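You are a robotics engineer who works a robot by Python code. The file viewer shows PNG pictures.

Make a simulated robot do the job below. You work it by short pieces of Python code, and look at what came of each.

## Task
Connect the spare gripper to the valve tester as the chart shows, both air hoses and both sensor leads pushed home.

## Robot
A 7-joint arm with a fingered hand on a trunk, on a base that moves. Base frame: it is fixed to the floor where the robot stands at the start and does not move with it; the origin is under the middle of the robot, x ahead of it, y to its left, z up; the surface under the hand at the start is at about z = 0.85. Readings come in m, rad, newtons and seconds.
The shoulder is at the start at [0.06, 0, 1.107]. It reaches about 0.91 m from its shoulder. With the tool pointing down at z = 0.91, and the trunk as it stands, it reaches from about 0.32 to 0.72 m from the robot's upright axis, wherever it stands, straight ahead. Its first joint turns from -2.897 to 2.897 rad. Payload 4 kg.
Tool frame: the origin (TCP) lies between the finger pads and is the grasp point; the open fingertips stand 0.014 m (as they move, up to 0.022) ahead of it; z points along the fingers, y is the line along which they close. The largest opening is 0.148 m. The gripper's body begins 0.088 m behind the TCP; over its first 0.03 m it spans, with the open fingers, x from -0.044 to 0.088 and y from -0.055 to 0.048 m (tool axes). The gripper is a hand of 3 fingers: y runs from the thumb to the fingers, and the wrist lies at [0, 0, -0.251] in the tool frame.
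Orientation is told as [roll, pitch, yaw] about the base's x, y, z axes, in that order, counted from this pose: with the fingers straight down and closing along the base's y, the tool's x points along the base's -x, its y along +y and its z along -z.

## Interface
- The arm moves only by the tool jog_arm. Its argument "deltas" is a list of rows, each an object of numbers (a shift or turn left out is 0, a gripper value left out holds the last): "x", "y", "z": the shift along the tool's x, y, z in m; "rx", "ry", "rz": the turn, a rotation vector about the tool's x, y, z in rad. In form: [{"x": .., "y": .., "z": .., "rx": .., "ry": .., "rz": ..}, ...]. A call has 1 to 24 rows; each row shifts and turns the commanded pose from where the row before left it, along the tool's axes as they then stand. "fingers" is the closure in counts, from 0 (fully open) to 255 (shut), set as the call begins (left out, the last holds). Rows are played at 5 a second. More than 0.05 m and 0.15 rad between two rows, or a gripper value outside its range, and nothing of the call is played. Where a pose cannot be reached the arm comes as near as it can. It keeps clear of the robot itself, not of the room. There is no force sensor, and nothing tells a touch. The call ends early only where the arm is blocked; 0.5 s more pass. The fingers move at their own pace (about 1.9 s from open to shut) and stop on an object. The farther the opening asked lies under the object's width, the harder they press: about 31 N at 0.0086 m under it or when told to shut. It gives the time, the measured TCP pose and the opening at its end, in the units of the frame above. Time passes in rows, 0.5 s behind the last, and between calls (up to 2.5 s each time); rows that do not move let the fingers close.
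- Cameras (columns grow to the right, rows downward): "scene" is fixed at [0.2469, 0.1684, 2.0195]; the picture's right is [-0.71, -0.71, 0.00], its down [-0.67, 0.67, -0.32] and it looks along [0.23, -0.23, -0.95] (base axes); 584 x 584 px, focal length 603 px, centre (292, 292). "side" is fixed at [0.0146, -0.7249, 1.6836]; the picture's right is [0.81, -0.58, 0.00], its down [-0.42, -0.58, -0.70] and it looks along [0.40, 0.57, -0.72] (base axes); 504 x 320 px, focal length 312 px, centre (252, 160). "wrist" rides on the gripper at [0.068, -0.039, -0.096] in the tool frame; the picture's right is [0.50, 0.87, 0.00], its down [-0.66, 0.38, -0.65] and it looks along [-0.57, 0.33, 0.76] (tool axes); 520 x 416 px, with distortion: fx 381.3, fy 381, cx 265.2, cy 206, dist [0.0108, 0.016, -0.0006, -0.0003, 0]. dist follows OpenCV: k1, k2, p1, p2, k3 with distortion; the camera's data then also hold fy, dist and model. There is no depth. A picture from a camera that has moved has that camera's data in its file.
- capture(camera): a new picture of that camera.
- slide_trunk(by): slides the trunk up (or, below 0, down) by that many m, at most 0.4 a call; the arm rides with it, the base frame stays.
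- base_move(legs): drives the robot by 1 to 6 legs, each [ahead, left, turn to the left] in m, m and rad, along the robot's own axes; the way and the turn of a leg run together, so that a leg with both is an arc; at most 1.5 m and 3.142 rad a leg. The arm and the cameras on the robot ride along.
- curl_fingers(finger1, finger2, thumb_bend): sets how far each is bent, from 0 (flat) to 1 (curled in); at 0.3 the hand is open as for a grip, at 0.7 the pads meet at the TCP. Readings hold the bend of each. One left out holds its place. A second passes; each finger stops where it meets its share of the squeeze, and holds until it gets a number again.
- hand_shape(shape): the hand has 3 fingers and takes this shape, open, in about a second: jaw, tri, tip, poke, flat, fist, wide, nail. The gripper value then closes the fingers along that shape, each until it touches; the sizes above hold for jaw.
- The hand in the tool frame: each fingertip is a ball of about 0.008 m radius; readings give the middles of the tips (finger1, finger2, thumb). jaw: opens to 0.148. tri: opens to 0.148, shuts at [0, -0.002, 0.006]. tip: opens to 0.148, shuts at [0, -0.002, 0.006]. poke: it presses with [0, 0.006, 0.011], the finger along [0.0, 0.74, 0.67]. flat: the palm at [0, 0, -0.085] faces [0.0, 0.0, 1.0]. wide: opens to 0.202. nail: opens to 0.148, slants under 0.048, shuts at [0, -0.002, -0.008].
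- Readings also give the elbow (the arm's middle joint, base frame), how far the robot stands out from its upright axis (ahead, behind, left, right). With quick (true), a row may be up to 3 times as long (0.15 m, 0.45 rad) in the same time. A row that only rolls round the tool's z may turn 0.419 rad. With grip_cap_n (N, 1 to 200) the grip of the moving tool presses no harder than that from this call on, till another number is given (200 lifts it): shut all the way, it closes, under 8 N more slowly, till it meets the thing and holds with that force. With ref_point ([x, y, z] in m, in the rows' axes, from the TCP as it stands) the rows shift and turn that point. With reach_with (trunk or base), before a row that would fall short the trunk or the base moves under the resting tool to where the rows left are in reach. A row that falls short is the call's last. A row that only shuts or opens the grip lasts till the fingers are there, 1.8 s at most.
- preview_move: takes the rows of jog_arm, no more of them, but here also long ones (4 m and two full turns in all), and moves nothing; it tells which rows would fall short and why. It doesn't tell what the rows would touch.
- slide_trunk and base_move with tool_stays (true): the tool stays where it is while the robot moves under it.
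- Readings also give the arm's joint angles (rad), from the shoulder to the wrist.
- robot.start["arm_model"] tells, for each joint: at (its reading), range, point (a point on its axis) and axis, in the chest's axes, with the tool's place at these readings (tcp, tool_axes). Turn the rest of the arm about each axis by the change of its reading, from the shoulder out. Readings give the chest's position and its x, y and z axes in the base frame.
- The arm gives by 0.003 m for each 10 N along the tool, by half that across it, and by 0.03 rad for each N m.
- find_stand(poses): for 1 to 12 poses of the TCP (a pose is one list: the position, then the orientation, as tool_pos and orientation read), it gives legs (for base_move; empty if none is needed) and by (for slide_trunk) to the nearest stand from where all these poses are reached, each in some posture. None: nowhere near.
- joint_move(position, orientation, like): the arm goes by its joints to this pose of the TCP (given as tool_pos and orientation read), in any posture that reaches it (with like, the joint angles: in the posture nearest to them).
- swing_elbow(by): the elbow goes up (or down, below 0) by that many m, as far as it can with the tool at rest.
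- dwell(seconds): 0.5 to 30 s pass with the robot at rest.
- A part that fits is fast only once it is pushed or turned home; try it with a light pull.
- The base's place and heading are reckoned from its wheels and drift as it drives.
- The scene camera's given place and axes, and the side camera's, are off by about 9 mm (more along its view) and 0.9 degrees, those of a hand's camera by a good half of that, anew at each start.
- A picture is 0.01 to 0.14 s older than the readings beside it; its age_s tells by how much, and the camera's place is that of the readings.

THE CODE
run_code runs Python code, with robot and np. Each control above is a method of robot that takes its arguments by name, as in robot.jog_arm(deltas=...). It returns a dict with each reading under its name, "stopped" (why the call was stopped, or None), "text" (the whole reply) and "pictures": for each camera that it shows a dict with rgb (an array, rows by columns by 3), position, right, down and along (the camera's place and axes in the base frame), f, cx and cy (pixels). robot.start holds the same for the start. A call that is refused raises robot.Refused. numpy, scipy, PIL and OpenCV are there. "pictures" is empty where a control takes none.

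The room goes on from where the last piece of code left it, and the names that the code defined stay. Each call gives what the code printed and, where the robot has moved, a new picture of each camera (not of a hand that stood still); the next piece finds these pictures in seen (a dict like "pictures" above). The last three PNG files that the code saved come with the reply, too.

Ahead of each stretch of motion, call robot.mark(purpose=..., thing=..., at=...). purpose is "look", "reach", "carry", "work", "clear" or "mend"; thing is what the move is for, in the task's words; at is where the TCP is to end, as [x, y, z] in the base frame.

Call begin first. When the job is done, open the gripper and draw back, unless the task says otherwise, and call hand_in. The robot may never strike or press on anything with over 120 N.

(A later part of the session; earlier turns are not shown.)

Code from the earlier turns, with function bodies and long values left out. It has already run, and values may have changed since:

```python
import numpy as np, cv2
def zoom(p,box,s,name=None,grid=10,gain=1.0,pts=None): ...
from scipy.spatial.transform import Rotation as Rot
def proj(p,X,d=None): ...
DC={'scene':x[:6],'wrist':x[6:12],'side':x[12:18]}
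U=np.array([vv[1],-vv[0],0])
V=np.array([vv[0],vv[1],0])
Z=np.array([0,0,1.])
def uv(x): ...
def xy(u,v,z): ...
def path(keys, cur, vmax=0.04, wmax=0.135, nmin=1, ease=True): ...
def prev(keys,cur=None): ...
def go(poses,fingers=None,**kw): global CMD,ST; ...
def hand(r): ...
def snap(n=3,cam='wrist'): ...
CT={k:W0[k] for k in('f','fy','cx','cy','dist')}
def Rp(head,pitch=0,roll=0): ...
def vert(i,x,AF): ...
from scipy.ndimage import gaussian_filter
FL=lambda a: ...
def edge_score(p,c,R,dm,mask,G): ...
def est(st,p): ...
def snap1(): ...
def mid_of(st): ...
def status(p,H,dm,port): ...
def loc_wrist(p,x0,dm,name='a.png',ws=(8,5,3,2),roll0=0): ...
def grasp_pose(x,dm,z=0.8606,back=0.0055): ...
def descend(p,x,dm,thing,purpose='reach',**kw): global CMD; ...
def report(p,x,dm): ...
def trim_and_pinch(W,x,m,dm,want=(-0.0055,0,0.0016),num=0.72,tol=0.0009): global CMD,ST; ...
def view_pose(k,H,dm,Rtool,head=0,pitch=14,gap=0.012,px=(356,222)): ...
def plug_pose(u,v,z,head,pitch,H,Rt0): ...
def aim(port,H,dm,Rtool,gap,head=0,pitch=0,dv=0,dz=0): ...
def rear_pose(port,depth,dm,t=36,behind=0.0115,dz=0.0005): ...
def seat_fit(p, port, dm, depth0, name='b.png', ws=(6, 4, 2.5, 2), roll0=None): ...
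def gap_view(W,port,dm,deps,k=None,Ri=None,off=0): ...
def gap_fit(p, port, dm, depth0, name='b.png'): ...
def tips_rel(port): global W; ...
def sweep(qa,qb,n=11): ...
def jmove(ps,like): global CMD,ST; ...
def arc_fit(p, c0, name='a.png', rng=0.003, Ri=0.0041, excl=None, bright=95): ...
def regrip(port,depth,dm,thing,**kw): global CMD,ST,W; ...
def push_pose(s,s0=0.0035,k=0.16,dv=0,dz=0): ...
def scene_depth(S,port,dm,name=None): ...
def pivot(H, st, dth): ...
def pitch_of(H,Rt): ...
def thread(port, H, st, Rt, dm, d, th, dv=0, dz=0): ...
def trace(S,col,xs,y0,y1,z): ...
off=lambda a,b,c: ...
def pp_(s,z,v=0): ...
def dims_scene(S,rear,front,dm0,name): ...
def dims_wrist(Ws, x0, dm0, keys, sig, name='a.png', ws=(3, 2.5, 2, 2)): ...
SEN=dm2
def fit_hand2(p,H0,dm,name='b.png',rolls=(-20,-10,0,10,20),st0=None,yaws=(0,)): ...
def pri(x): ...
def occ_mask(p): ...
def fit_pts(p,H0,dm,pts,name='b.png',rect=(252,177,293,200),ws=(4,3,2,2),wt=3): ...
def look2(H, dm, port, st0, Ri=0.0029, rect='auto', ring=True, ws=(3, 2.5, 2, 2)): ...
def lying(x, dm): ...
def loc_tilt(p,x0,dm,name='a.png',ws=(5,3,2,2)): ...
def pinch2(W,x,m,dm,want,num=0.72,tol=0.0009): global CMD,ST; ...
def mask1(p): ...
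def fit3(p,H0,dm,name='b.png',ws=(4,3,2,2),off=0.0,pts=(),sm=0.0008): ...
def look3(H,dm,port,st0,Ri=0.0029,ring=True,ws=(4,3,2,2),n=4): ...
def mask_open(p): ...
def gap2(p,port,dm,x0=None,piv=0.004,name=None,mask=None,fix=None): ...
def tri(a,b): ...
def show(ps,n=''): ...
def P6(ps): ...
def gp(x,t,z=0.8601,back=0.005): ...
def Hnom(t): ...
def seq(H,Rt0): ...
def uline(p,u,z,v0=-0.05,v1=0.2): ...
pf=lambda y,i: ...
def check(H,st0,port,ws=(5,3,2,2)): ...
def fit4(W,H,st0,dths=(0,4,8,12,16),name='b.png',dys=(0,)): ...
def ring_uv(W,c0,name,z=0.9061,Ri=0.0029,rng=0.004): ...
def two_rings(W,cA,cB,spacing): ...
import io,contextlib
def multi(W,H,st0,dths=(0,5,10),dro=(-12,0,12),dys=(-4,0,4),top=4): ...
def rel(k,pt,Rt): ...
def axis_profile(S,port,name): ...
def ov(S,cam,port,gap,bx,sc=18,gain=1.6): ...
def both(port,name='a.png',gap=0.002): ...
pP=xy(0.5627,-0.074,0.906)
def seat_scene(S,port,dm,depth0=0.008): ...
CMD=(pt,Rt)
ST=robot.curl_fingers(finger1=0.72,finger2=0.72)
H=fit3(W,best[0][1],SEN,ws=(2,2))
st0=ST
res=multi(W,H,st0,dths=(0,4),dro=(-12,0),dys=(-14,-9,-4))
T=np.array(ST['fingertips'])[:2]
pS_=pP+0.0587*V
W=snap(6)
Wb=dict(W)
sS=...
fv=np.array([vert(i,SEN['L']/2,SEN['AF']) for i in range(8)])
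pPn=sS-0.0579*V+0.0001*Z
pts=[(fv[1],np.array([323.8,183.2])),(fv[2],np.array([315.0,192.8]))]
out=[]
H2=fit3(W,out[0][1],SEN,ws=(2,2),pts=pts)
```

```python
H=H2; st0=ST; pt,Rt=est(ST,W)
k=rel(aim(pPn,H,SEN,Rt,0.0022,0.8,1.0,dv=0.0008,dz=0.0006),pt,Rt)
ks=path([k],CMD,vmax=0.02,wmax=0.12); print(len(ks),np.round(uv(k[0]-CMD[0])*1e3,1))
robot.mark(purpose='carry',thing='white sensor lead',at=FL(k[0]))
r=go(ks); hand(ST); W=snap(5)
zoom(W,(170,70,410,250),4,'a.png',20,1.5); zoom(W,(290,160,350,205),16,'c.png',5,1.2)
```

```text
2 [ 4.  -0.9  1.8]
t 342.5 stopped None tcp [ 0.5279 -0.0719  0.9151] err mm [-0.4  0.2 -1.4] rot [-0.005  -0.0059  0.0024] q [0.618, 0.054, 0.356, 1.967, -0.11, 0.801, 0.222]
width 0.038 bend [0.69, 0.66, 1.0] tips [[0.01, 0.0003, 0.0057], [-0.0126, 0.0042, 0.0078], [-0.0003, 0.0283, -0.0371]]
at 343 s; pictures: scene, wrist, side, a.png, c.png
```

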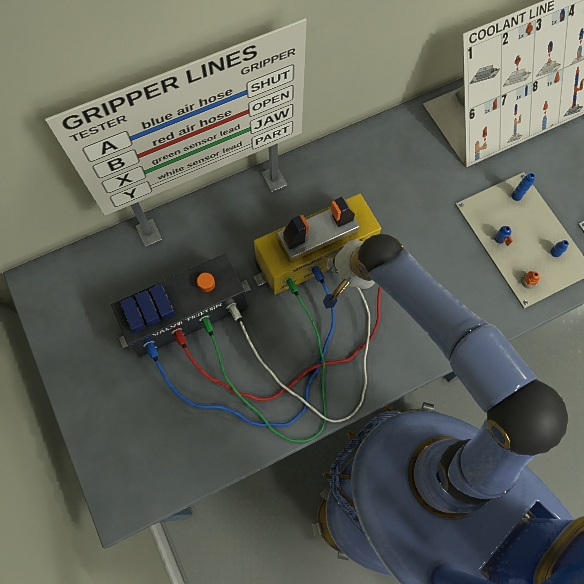

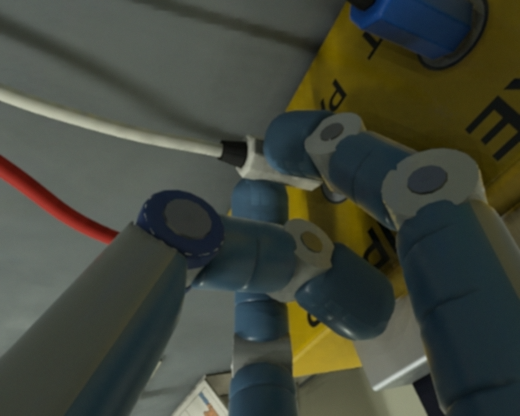

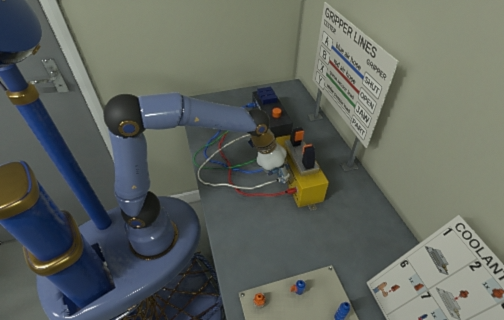

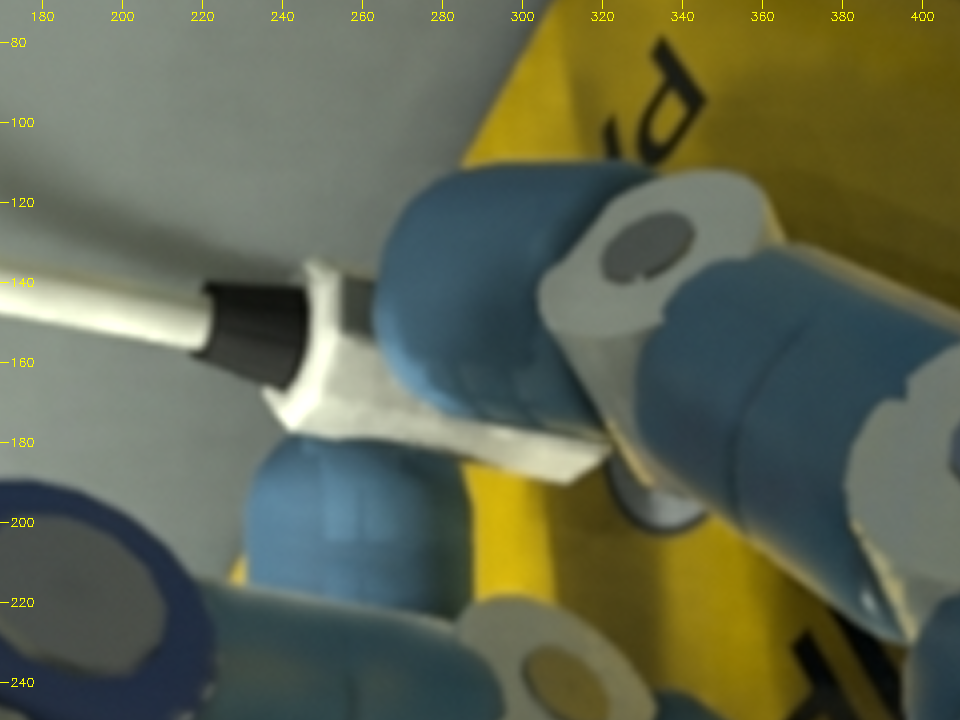

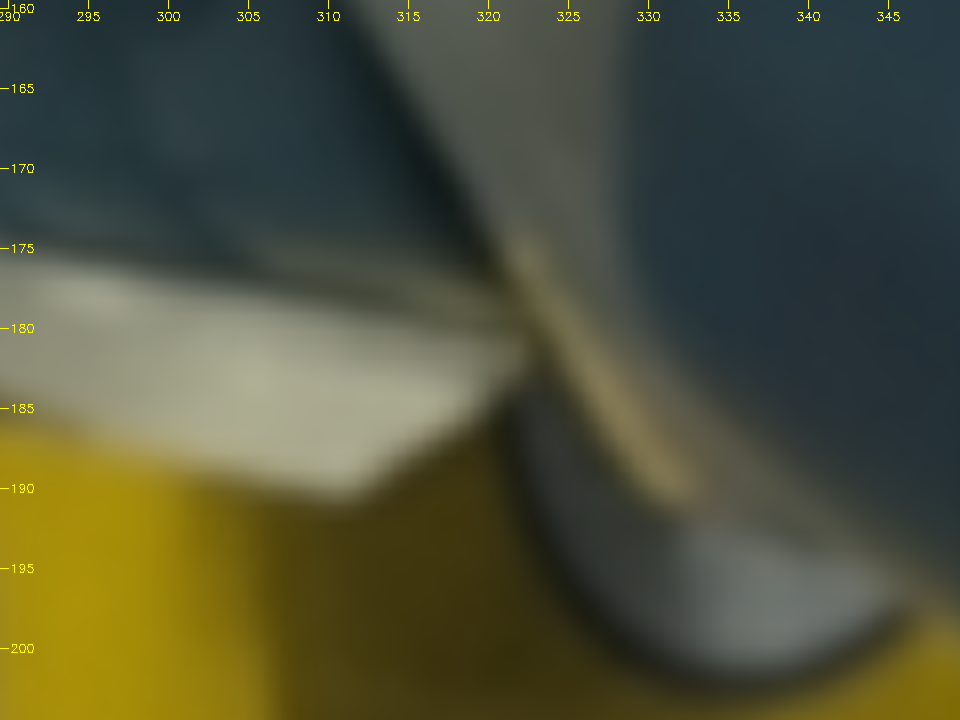

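```python
def multi2(W,H,st0,corners,dths=(0,4),dro=(-15,0,15),dys=(-3,0)):
    mk=mask1(W); g=gaussian_filter(W['rgbf'],(0.7,0.7,0)); G=(np.gradient(g,axis=1),np.gradient(g,axis=0)); res=[]
    Hs=(H[0]+(mid_of(W['st'])-mid_of(st0)),H[1]); m=mid_of(W['st'])
    for dth in dths:
        for ro in dro:
            for dy in dys:
                Hh=pivot(Hs,W['st'],dth); Rr=Rot.from_rotvec(Hh[1][:,2]*np.radians(dy)).as_matrix(); Hh=(m+Rr@(Hh[0]-m),Rr@Hh[1]@Rot.from_rotvec([np.radians(ro),0,0]).as_matrix())
                q=proj(CT,Hh[0]+fv@Hh[1].T,DC['wrist']); cs=np.array(corners)
                i=min(range(8),key=lambda i:np.linalg.norm(q[i]-cs[0])+np.linalg.norm(q[(i+1)%8]-cs[1])+3*np.linalg.norm(q[i]-q[(i+1)%8]-cs[0]+cs[1]))
                pts=[(fv[i],cs[0]),(fv[(i+1)%8],cs[1])]
                with contextlib.redirect_stdout(io.StringIO()): Hf=fit3(W,Hh,SEN,name=None,ws=(5,3,2,2),pts=pts)
                res.append((edge_score(W,Hf[0],Hf[1],SEN,mk,G),Hf,pts))
    res.sort(key=lambda a:-a[0]); return res
Wb=dict(W); Wb['rgbf']=W['rgbf']*2.2
sS=arc_fit(Wb,sS,name=None,Ri=0.0041,rng=0.002); pPn=sS-0.0579*V+0.0001*Z
try: dP=arc_fit(Wb,pPn,name='c.png',Ri=0.0029,rng=0.002)
except Exception as e: print(e)
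res=multi2(W,H,st0,[(322.0,183.6),(311.3,191.2)]); T=np.array(ST['fingertips'])[:2]
for s,Hf,_ in res[:10]:
    print('%.2f'%s,np.round((T-Hf[0])@Hf[1]*1e3,1).tolist(),end=' '); status(W,Hf,SEN,pPn)
H2=fit3(W,res[0][1],SEN,ws=(2,2),pts=res[0][2]); status(W,H2,SEN,pPn)
```

```text
ring [ 0.5627 -0.0163  0.9056] shift mm [1.  0.2] sd [0.25 0.36] n 5 med 0.16
ring [ 0.5627 -0.0746  0.9052] shift mm [-0.4 -0.5] sd [0.06 0.07] n 34 med 0.02
3.24 [[-4.4, 13.2, 2.3], [-2.9, -8.9, 8.5]] tip - port mm (u,v,z) [-1.9  1.   1.4] plug head 1.5 pitch 6.1 hand head -5.4 tilt 19.0
3.24 [[-4.4, 13.2, 2.3], [-2.9, -9.0, 8.5]] tip - port mm (u,v,z) [-1.9  1.   1.4] plug head 1.5 pitch 6.0 hand head -5.4 tilt 19.0
3.24 [[-4.4, 13.2, 2.3], [-2.9, -8.9, 8.5]] tip - port mm (u,v,z) [-1.9  1.   1.4] plug head 1.5 pitch 6.0 hand head -5.4 tilt 19.0
3.24 [[-4.4, 13.2, 2.3], [-2.9, -8.9, 8.5]] tip - port mm (u,v,z) [-1.9  1.   1.4] plug head 1.5 pitch 6.0 hand head -5.4 tilt 19.0
3.24 [[-4.4, 13.2, 2.3], [-2.9, -8.9, 8.5]] tip - port mm (u,v,z) [-1.9  1.   1.4] plug head 1.4 pitch 6.0 hand head -5.4 tilt 19.0
3.24 [[-4.4, 13.2, 2.3], [-2.9, -9.0, 8.4]] tip - port mm (u,v,z) [-1.9  1.   1.4] plug head 1.4 pitch 6.0 hand head -5.4 tilt 19.0
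3.24 [[-4.4, 13.2, 2.3], [-2.9, -9.0, 8.4]] tip - port mm (u,v,z) [-1.9  0.9  1.4] plug head 1.4 pitch 6.0 hand head -5.4 tilt 19.0
3.19 [[-4.4, 13.3, 1.8], [-3.1, -8.6, 8.8]] tip - port mm (u,v,z) [-1.8  1.2  1.3] plug head 1.9 pitch 6.0 hand head -5.4 tilt 19.0
3.19 [[-4.4, 13.3, 1.8], [-3.1, -8.6, 8.9]] tip - port mm (u,v,z) [-1.8  1.2  1.3] plug head 2.0 pitch 6.0 hand head -5.4 tilt 19.0
3.19 [[-4.3, 13.5, 1.3], [-3.4, -8.0, 9.5]] tip - port mm (u,v,z) [-1.6  1.7  1.3] plug head 3.0 pitch 6.5 hand head -5.4 tilt 19.0
rms 0.83 88 sd [0.19 0.27 0.2 ] [1.2 0.4 0.7] tips in plug frame [[-4.4, 13.2, 2.3], [-2.9, -9.0, 8.5]]
tip - port mm (u,v,z) [-1.9  1.   1.4] plug head 1.5 pitch 6.0 hand head -5.4 tilt 19.0
at 343 s; pictures: c.png, b.png
```

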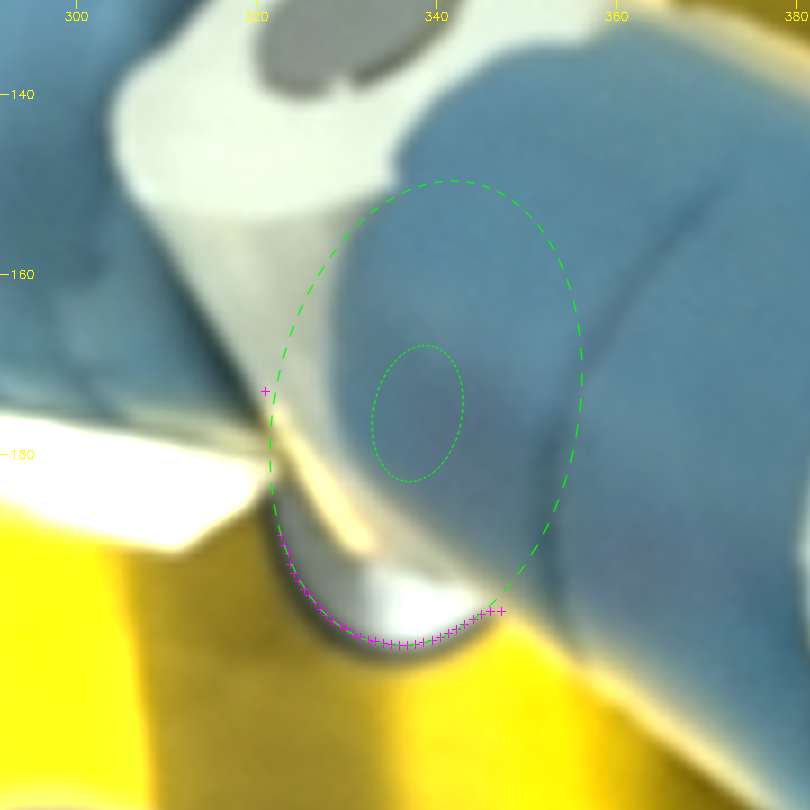

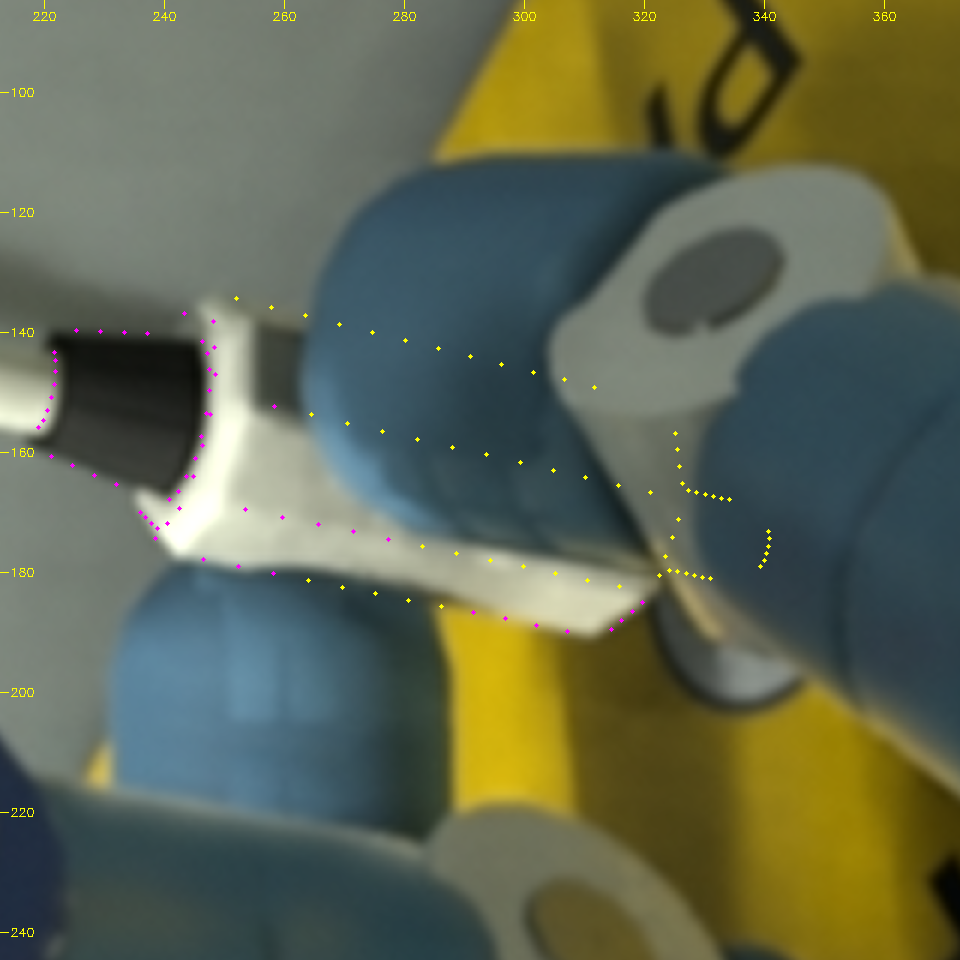

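```python
H=H2; st0=ST; N0=CMD
ks=[pp_(1.2,-1.0,-0.4),pp_(5.5,-1.0,-0.4),pp_(9.2,0.0,-0.4)]
robot.mark(purpose='work',thing='white sensor lead',at=FL(ks[-1][0]))
r=go(ks); hand(ST); W=snap(5)
zoom(W,(170,70,410,250),4,'a.png',20,1.5); zoom(W,(285,160,345,205),16,'c.png',5,1.2)
```

```text
t 343.7 stopped None tcp [ 0.5348 -0.0731  0.9172] err mm [-2.7 -0.5  0.7] rot [-0.0026 -0.0011 -0.0016] q [0.614, 0.082, 0.354, 1.93, -0.12, 0.817, 0.232]
width 0.0393 bend [0.7, 0.67, 1.0] tips [[0.0099, -0.0018, 0.0061], [-0.0127, 0.0011, 0.0077], [-0.0003, 0.0283, -0.0371]]
at 344 s; pictures: scene, wrist, side, a.png, c.png
```

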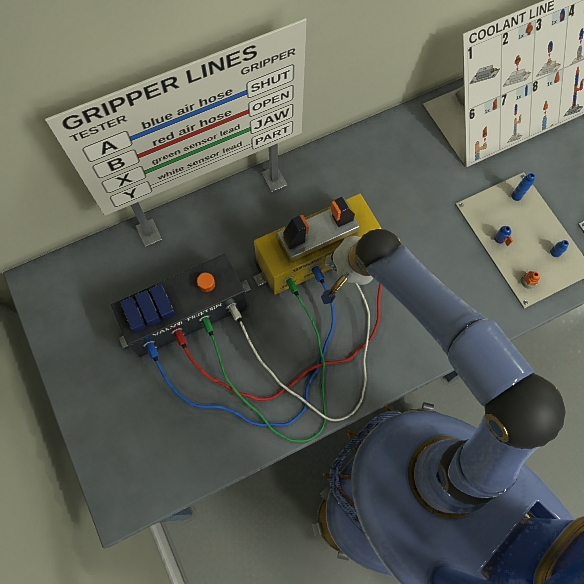

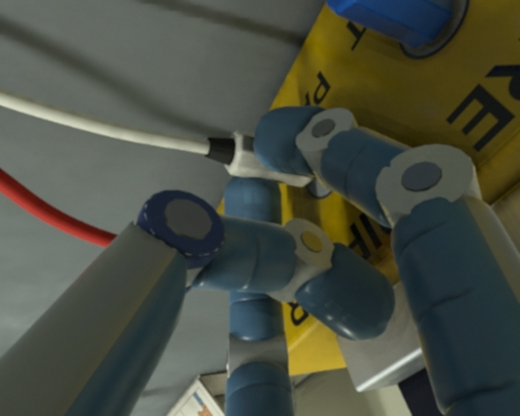

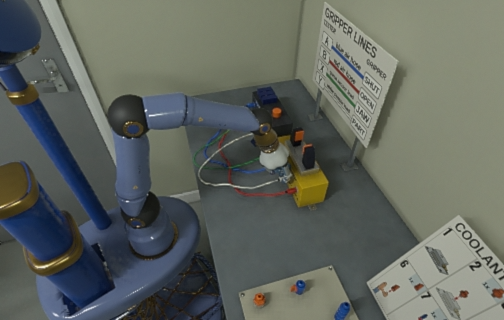

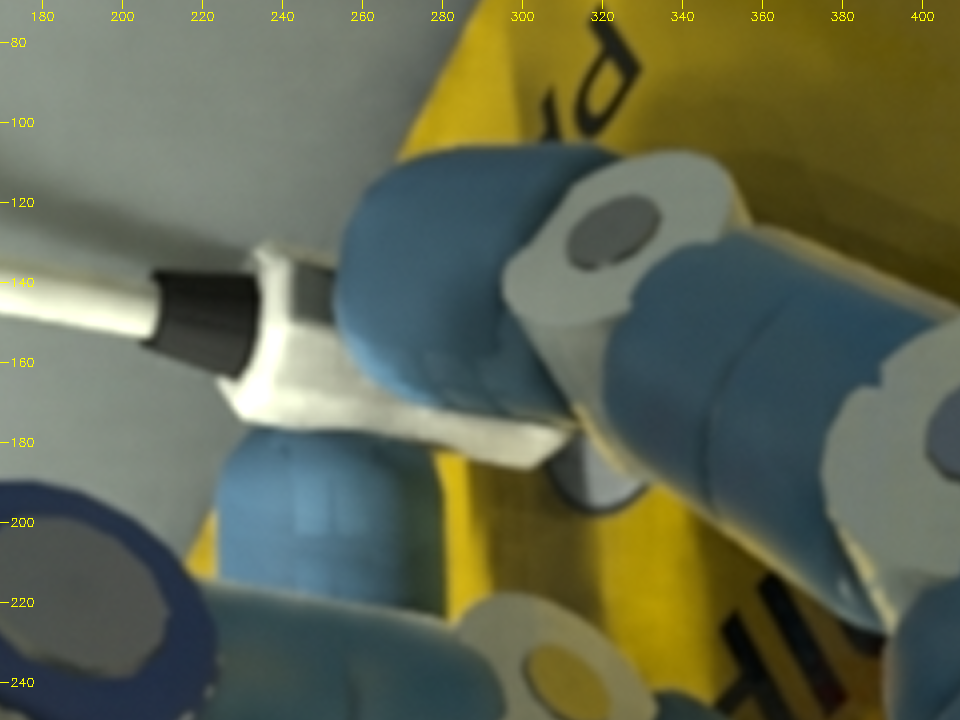

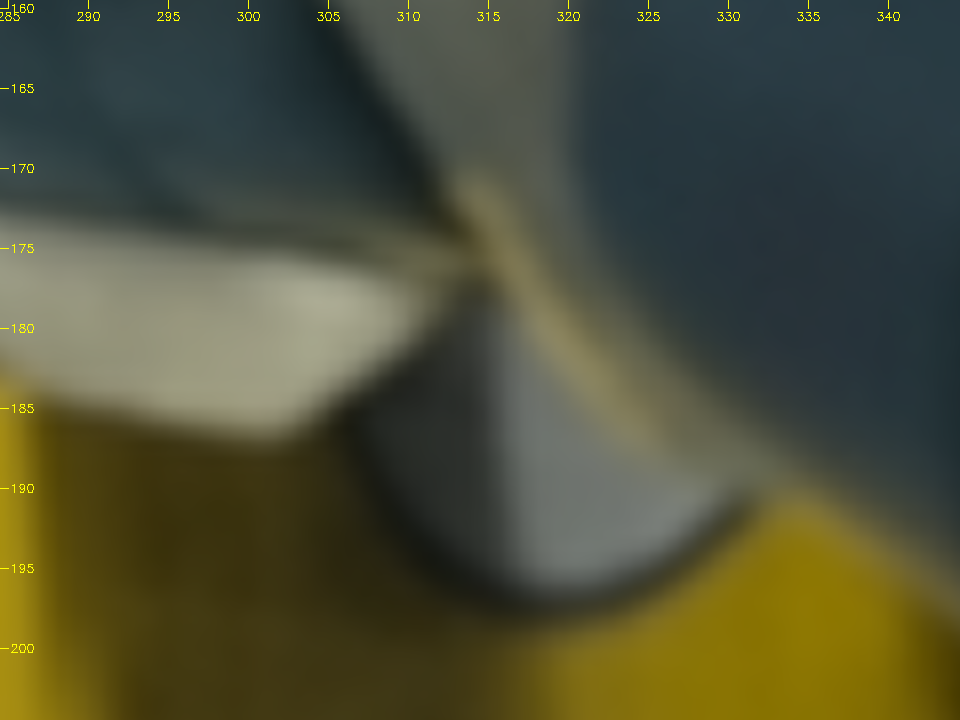

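```python
Wb=dict(W); Wb['rgbf']=W['rgbf']*2.2
dP=arc_fit(Wb,dP,name='c.png',Ri=0.0029,rng=0.002)
res=multi2(W,H,st0,[(311.2,179.8),(302.2,187.2)],dro=(-8,0,8),dys=(0,3)); T=np.array(ST['fingertips'])[:2]
for s,Hf,_ in res[:8]:
    print('%.2f'%s,np.round((T-Hf[0])@Hf[1]*1e3,1).tolist(),end=' '); status(W,Hf,SEN,dP)
H2=fit3(W,res[0][1],SEN,ws=(2,2),pts=res[0][2]); status(W,H2,SEN,dP)
xs=seat_fit(W,dP,SEN,0.002,name='a.png')
```

```text
ring [ 0.5627 -0.0756  0.9049] shift mm [-1.  -0.3] sd [0.08 0.09] n 30 med 0.25
3.26 [[-2.0, 13.1, 1.5], [-2.0, -8.5, 8.7]] tip - port mm (u,v,z) [1.8 1.5 1.7] plug head 2.4 pitch 5.2 hand head -5.6 tilt 18.7
3.26 [[-2.0, 13.1, 1.5], [-2.0, -8.6, 8.6]] tip - port mm (u,v,z) [1.8 1.4 1.7] plug head 2.3 pitch 5.1 hand head -5.6 tilt 18.7
3.26 [[-2.1, 13.1, 1.5], [-2.0, -8.6, 8.6]] tip - port mm (u,v,z) [1.9 1.4 1.7] plug head 2.3 pitch 5.1 hand head -5.6 tilt 18.7
3.26 [[-2.0, 13.1, 1.5], [-2.0, -8.6, 8.6]] tip - port mm (u,v,z) [1.9 1.4 1.7] plug head 2.3 pitch 5.1 hand head -5.6 tilt 18.7
3.26 [[-2.0, 13.1, 1.5], [-2.0, -8.6, 8.6]] tip - port mm (u,v,z) [1.9 1.4 1.7] plug head 2.3 pitch 5.1 hand head -5.6 tilt 18.7
3.26 [[-2.0, 13.1, 1.5], [-2.0, -8.6, 8.7]] tip - port mm (u,v,z) [1.9 1.5 1.7] plug head 2.4 pitch 5.2 hand head -5.6 tilt 18.7
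3.26 [[-2.0, 13.1, 1.5], [-2.0, -8.6, 8.6]] tip - port mm (u,v,z) [1.8 1.4 1.7] plug head 2.3 pitch 5.1 hand head -5.6 tilt 18.7
3.26 [[-2.0, 13.1, 1.5], [-2.0, -8.6, 8.6]] tip - port mm (u,v,z) [1.9 1.4 1.7] plug head 2.3 pitch 5.1 hand head -5.6 tilt 18.7
rms 0.76 94 sd [0.16 0.28 0.18] [1.1 0.4 0.6] tips in plug frame [[-2.0, 13.1, 1.5], [-2.0, -8.6, 8.6]]
tip - port mm (u,v,z) [1.8 1.5 1.7] plug head 2.3 pitch 5.1 hand head -5.6 tilt 18.7
depth mm 3.1 of 10.2 dv,dz [ 0.3 -0.9] head,pitch,roll [ 3.6  5.1 19.3] rms 0.65 96 score 3.27
at 344 s; pictures: c.png, b.png, a.png
```

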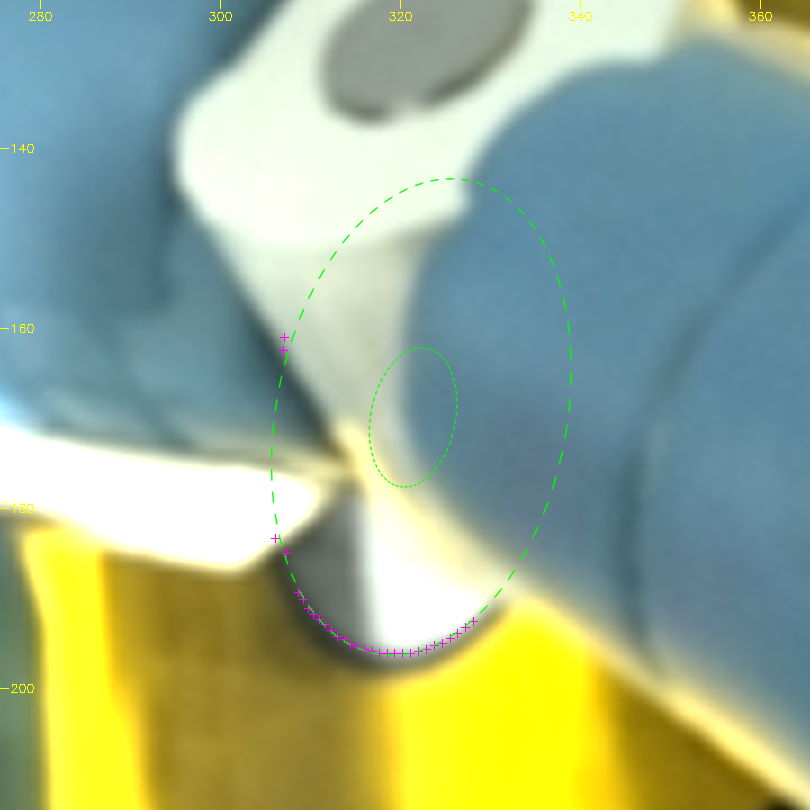

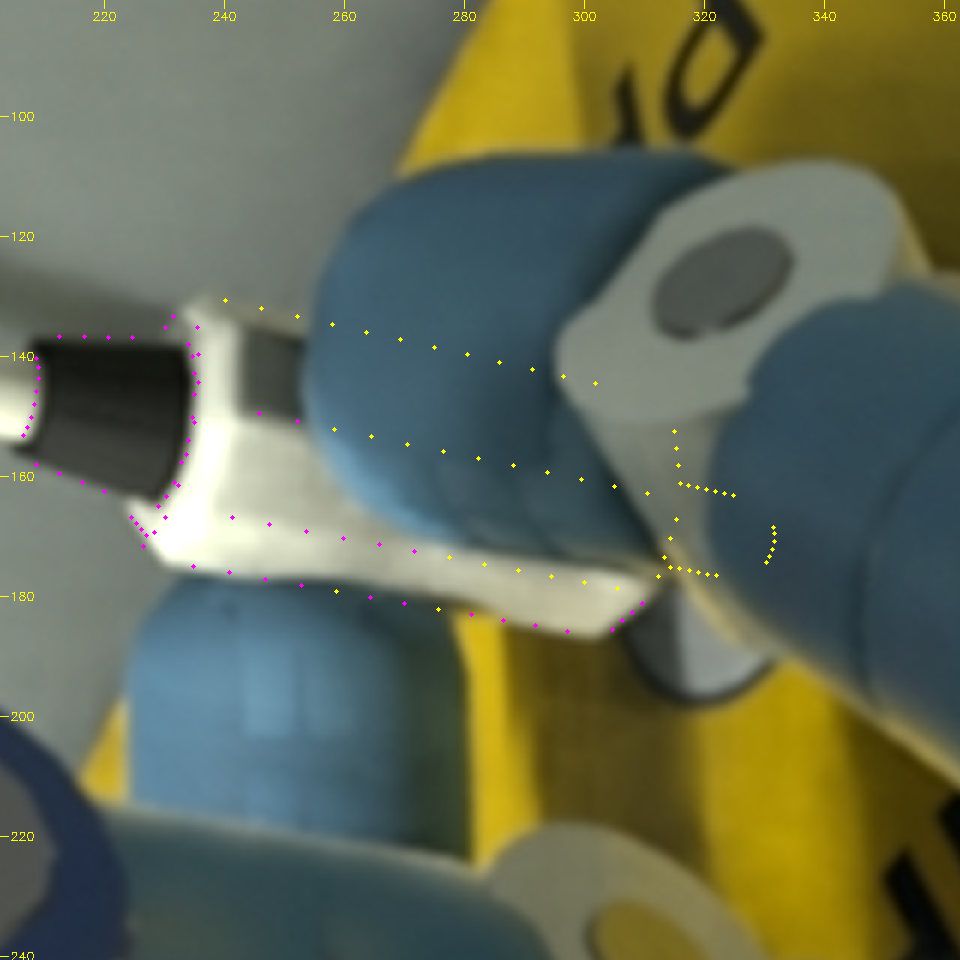

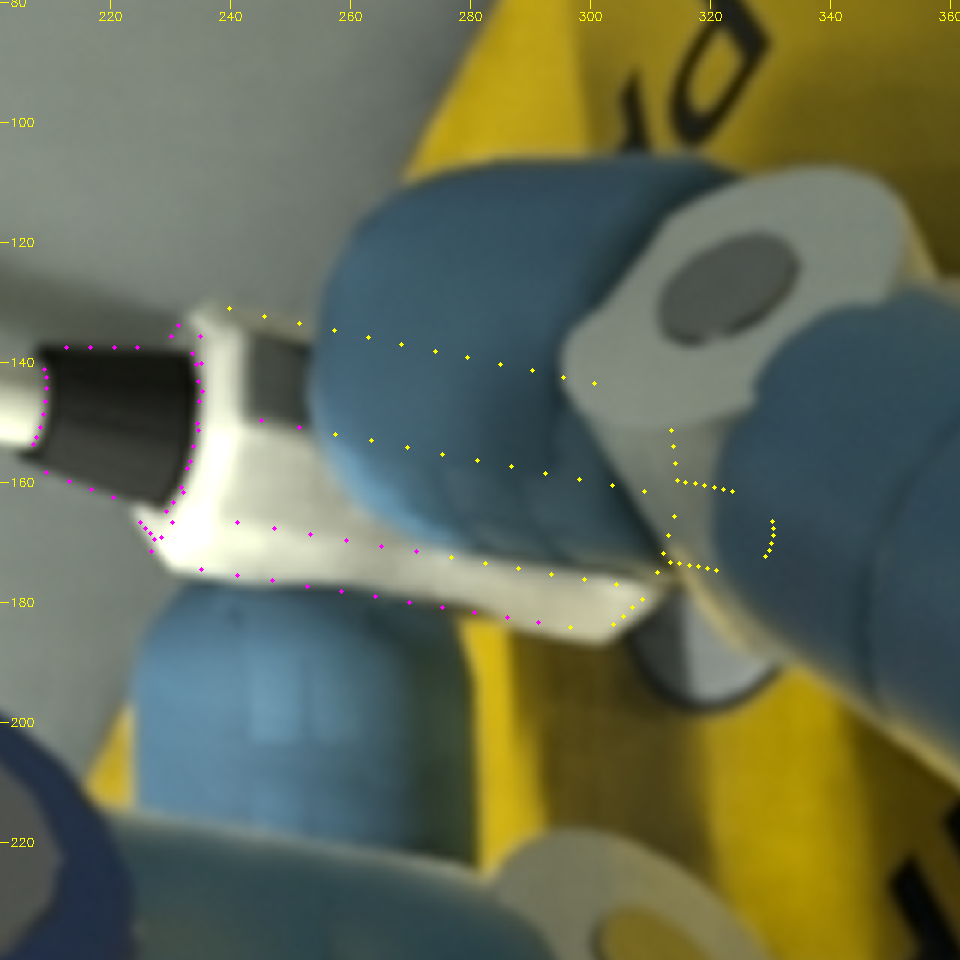

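```python
pP=xy(0.5627,-0.0750,0.9055)
k=rear_pose(pP,0.003,SEN,t=30,dz=-0.002); robot.mark(purpose='work',thing='white sensor lead',at=FL(k[0]))
ST=robot.curl_fingers(finger1=0.615,finger2=0.615); hand(ST)
W=snap(4); Wb=dict(W); Wb['rgbf']=W['rgbf']*2.2
try: dP=arc_fit(Wb,pP,name='a.png',Ri=0.0029,rng=0.002)
except Exception as e: print(e)
xs=seat_fit(W,pP,SEN,0.003,name='c.png'); pt,Rt=est(ST,W); print(uv(pt),uv(CMD[0]))
```

```text
width 0.0386 bend [0.6, 0.61, 1.0] tips [[0.0219, 0.0122, 0.0074], [-0.0218, 0.0125, 0.0058], [-0.0003, 0.0283, -0.0371]]
ring [ 0.5627 -0.0751  0.9054] shift mm [-0.1 -0.1] sd [0.05 0.05] n 65 med 0.29
depth mm 2.0 of 10.2 dv,dz [-0.  -0.7] head,pitch,roll [ 0.3  2.6 19.1] rms 0.88 153 score 3.10
[ 0.5347 -0.0719  0.916 ] [ 0.5375 -0.0725  0.9165]
at 345 s; pictures: scene, wrist, side, a.png, c.png
```

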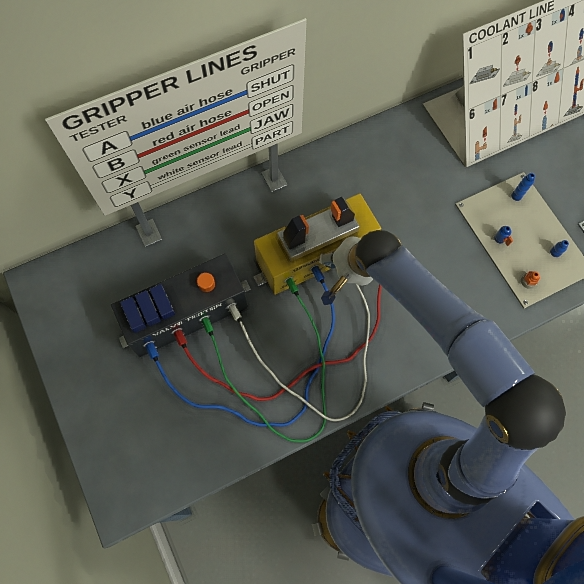

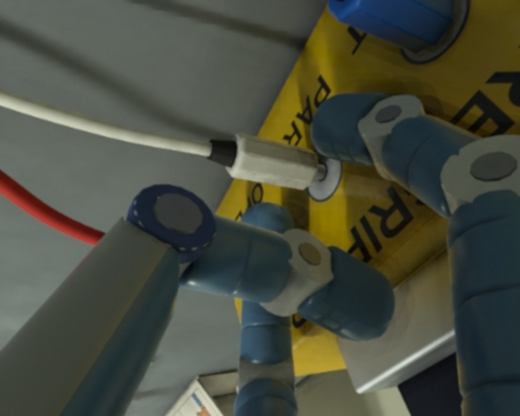

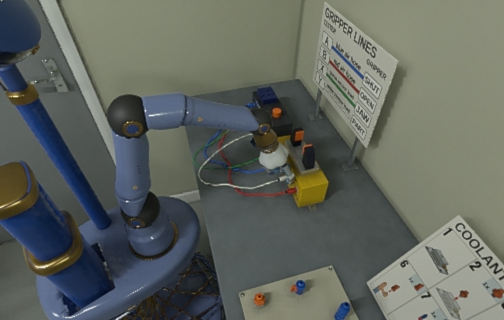

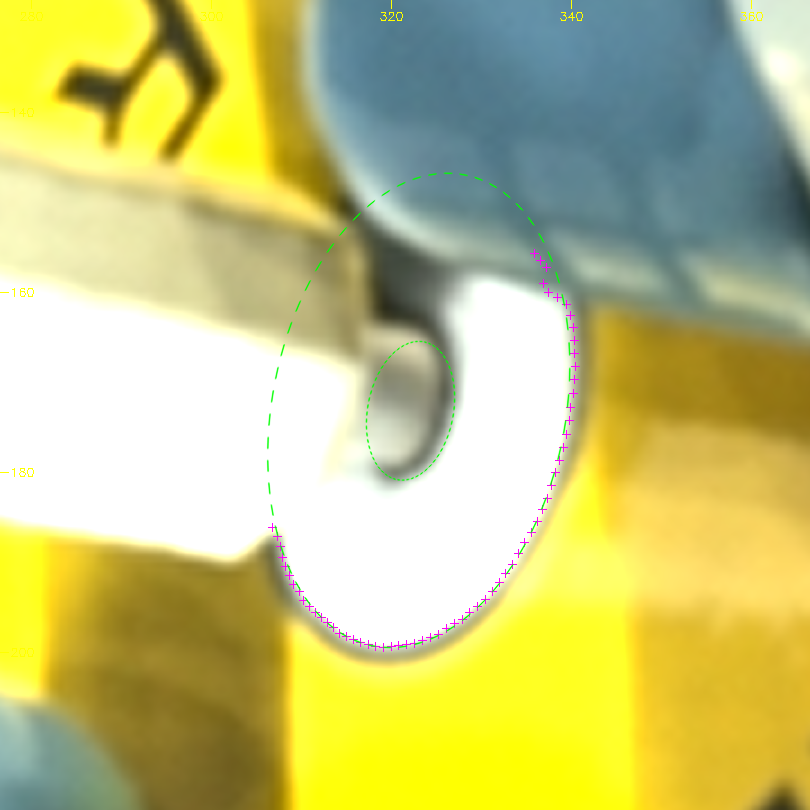

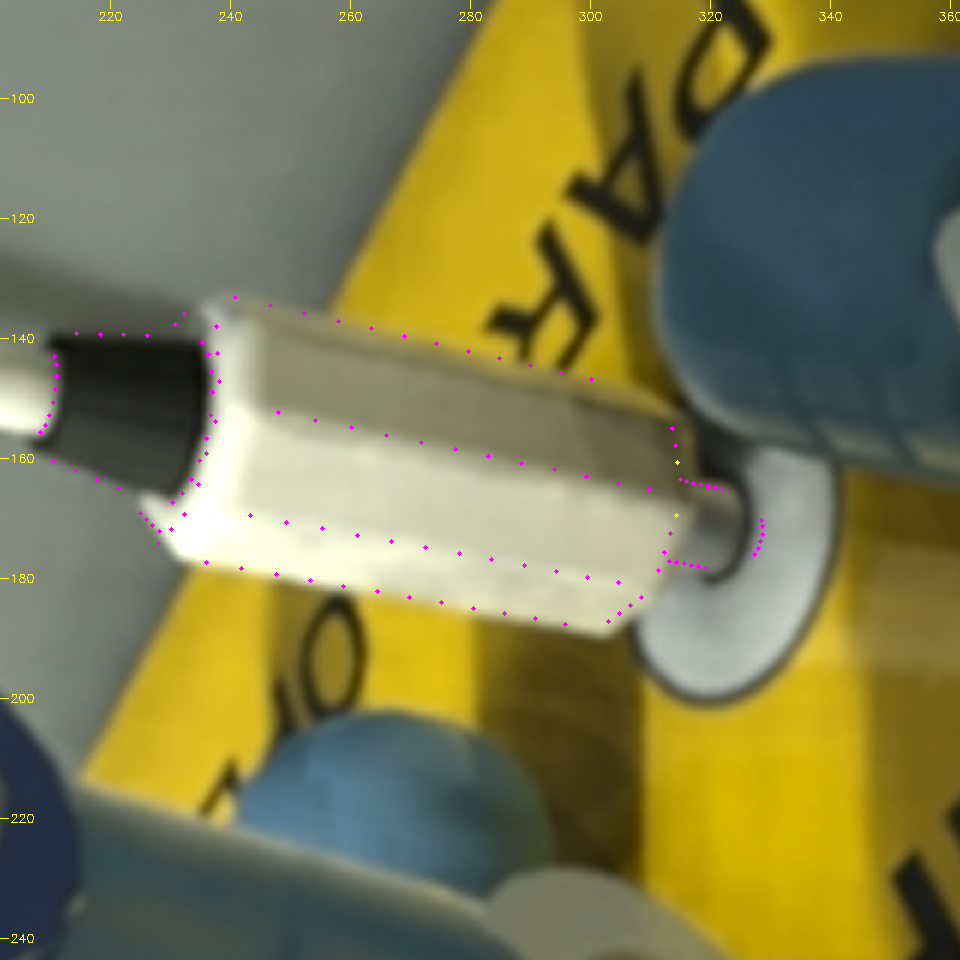

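```python
CMD=(pt+U*0.001,Rt)
k=rear_pose(pP,0.0025,SEN,t=30,dz=-0.0022); ks=path([k],CMD,vmax=0.010,wmax=0.07); print(len(ks),prev(ks)[:40])
robot.mark(purpose='work',thing='white sensor lead',at=FL(k[0]))
r=go(ks); W=snap(3); xs=seat_fit(W,pP,SEN,0.0025,name='c.png')
pt,Rt=est(ST,W); print('closed tips would be at',np.round(uv(pt+Rt@np.array([0,0.0045,0.0065])-pP)*1e3,1))
R=Rp(xs[3],xs[4],xs[5]); print('lead there',np.round(uv(xs[1]*V+xs[2]*Z-R[:,0]*0.049)*1e3,1))
```

```text
5 every row is in reach
fingertips at the 
t 346.4 stopped None tcp [ 0.5086 -0.0746  0.9047] err mm [ 2.5  0.4 -2.2] rot [ 0.004  -0.0014 -0.0003] q [0.632, -0.103, 0.304, 2.229, 0.065, 0.489, -0.04]
depth mm 2.4 of 10.2 dv,dz [-2.7 -0.7] head,pitch,roll [ -2.7   4.5 -26.9] rms 0.94 133 score 2.79
closed tips would be at [-47.6   0.   -3.5]
lead there [-48.8  -0.4  -4.6]
at 346 s; pictures: scene, wrist, side, c.png
```

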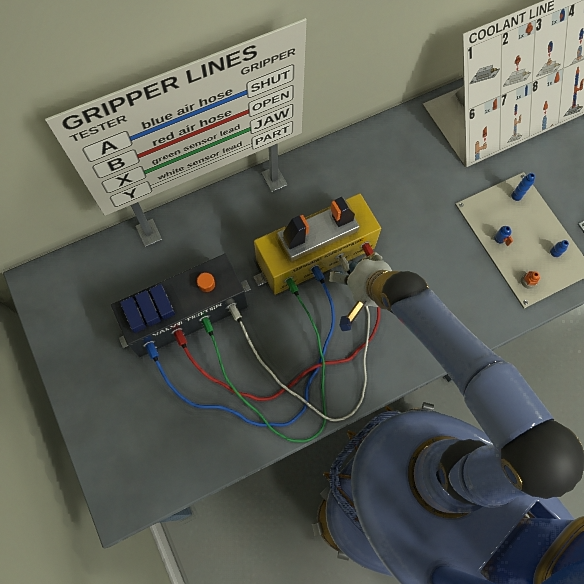

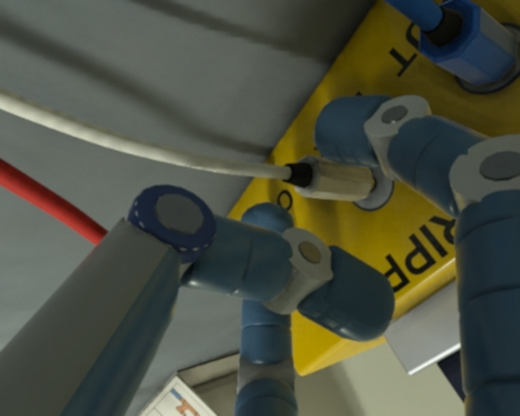

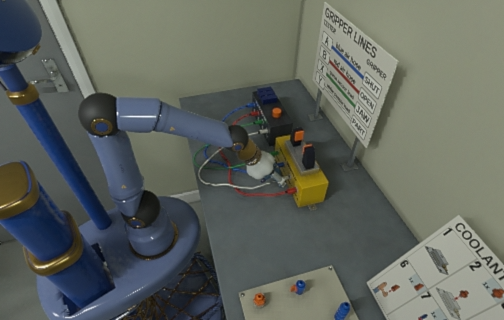

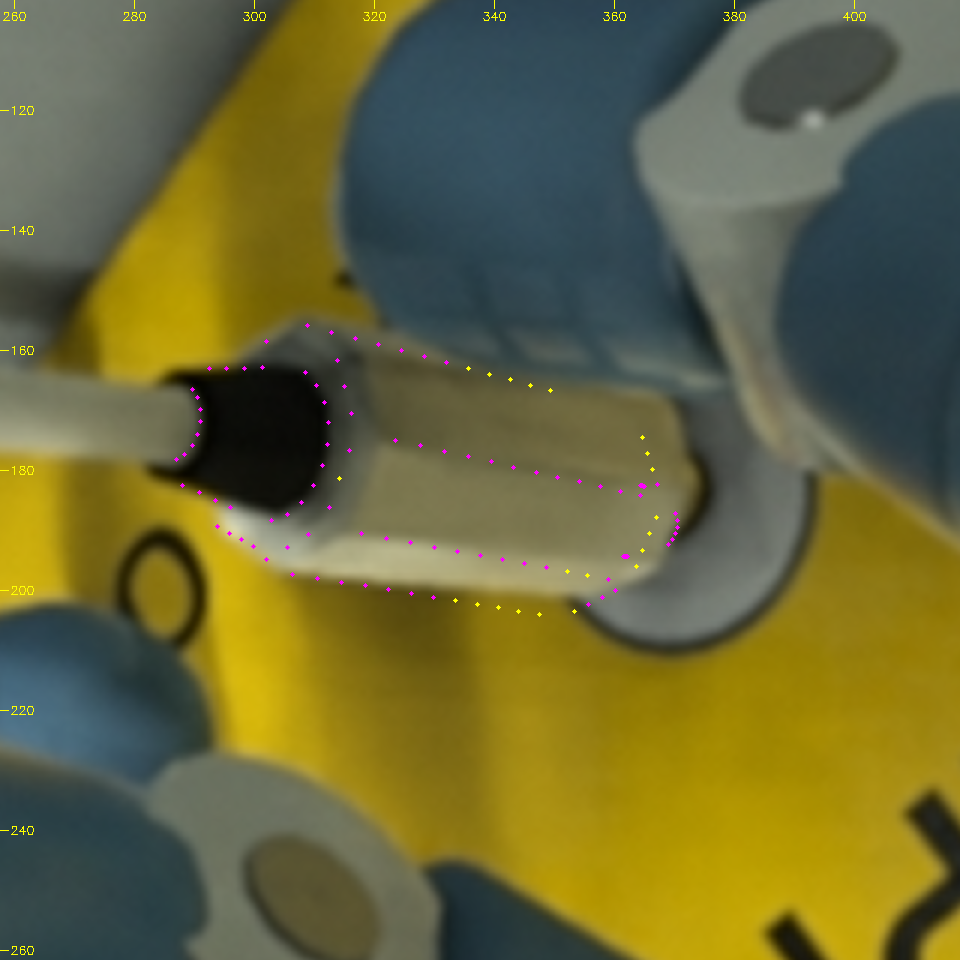

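```python
robot.mark(purpose='work',thing='white sensor lead',at=FL(pt))
ST=robot.curl_fingers(finger1=0.69,finger2=0.69); hand(ST); m=tips_rel(pP)
zoom(W,(230,110,410,240),5,'b.png',20,1.6); pPt=xy(0.5615,-0.0724,0.9062); S,Sd=both(pPt,gap=0.0077)
```

```text
width 0.0374 bend [0.69, 0.68, 1.0] tips [[0.009, 0.0052, 0.0052], [-0.0095, 0.0047, 0.0076], [-0.0005, 0.0281, -0.0394]]
tips - port [[-46.6, 9.0, -1.6], [-45.8, -9.5, -4.1]] tip y 4.9
at 348 s; pictures: scene, wrist, side, b.png, a.png
```

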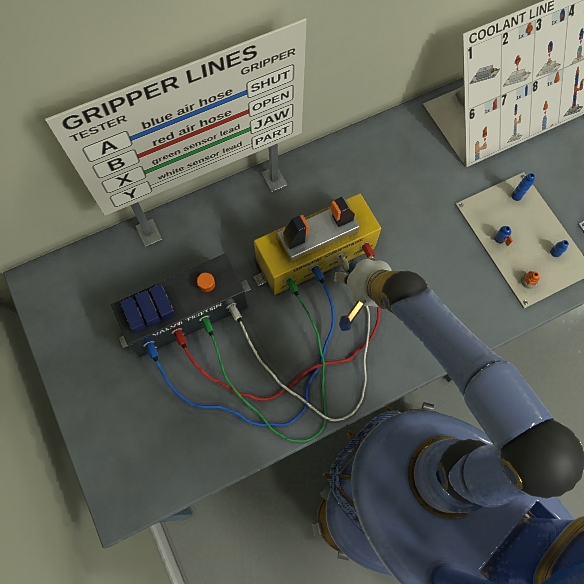

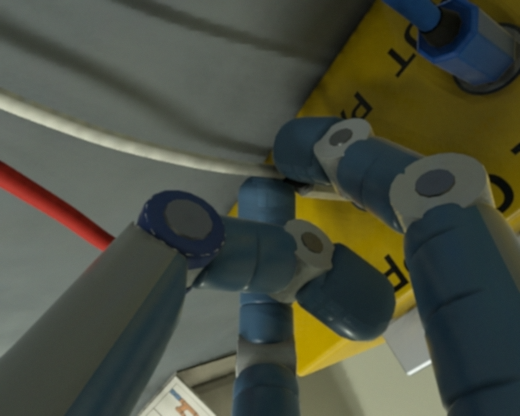

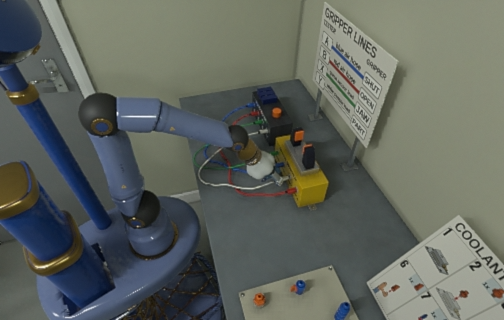

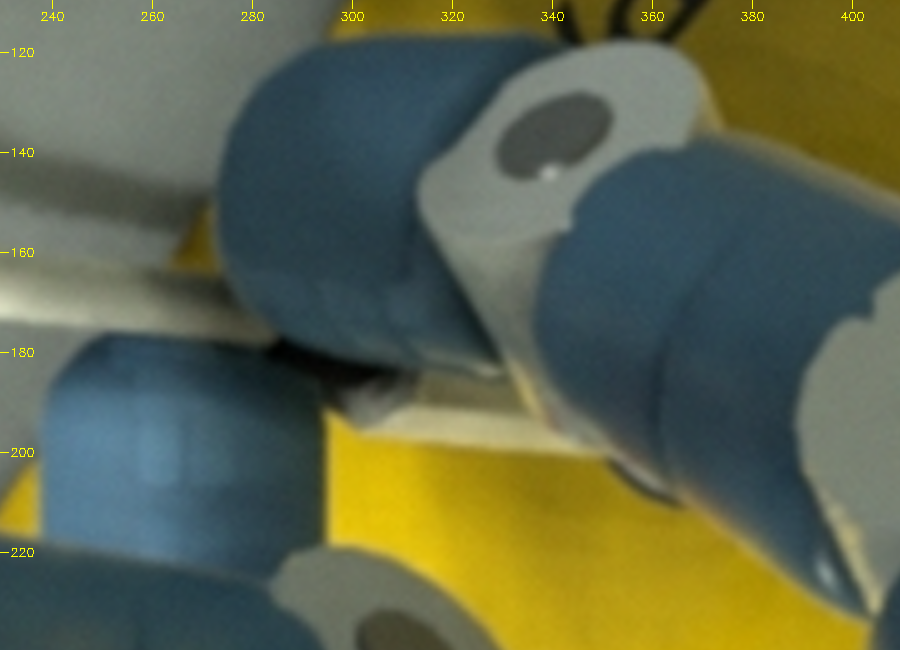

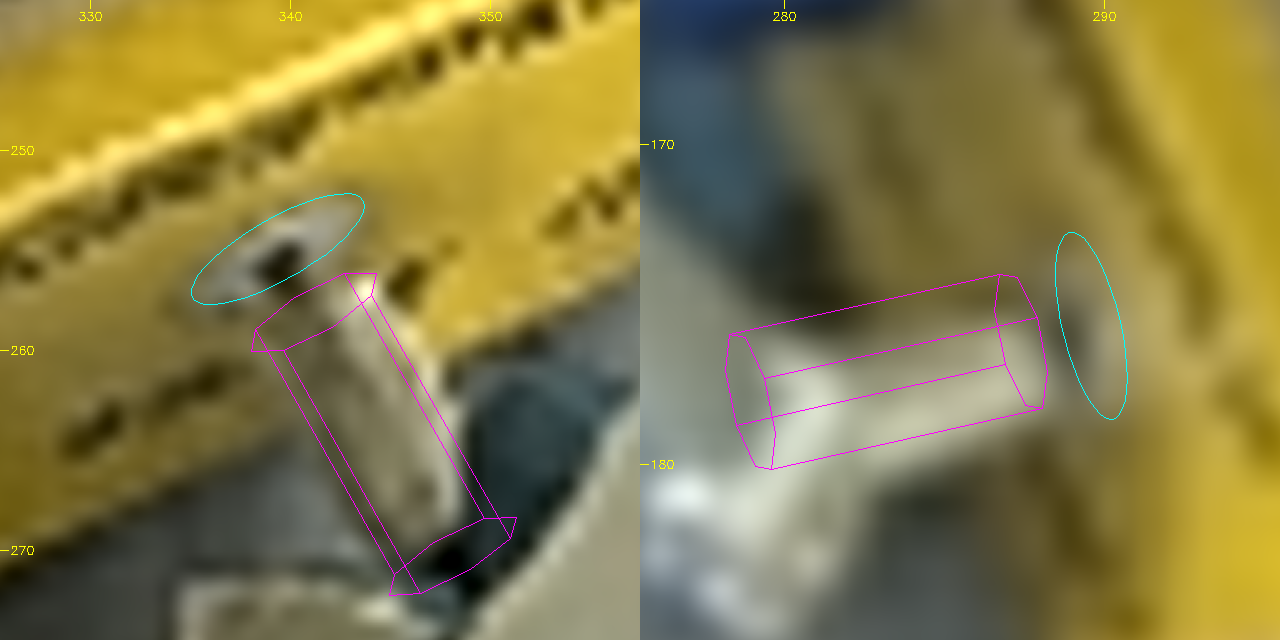

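```python
N0=CMD
ks=[pp_(2.5,1.2,0.1),pp_(6,2.4,0.2),pp_(10,3.3,0.2),pp_(13.5,3.8,0.2),pp_(16,4.2,0.2),pp_(16,4.2,0.2)]
robot.mark(purpose='work',thing='white sensor lead',at=FL(ks[-1][0]))
r=go(ks); CMD=ks[-1]; hand(ST); m=tips_rel(pP)
zoom(W,(210,110,390,240),5,'b.png',20,1.6); S,Sd=both(pPt)
```

```text
t 349.3 stopped None tcp [ 0.517  -0.0764  0.9117] err mm [-5.  -1.6  0.6] rot [ 0.007   0.0076 -0.0003] q [0.634, -0.073, 0.307, 2.176, 0.047, 0.522, -0.026]
width 0.0383 bend [0.67, 0.69, 1.0] tips [[0.0117, 0.005, 0.007], [-0.0082, 0.0073, 0.0061], [-0.0005, 0.0281, -0.0394]]
tips - port [[-37.9, 10.4, 2.3], [-36.3, -9.5, 4.0]] tip y 6.2
at 349 s; pictures: scene, wrist, side, b.png, a.png
```

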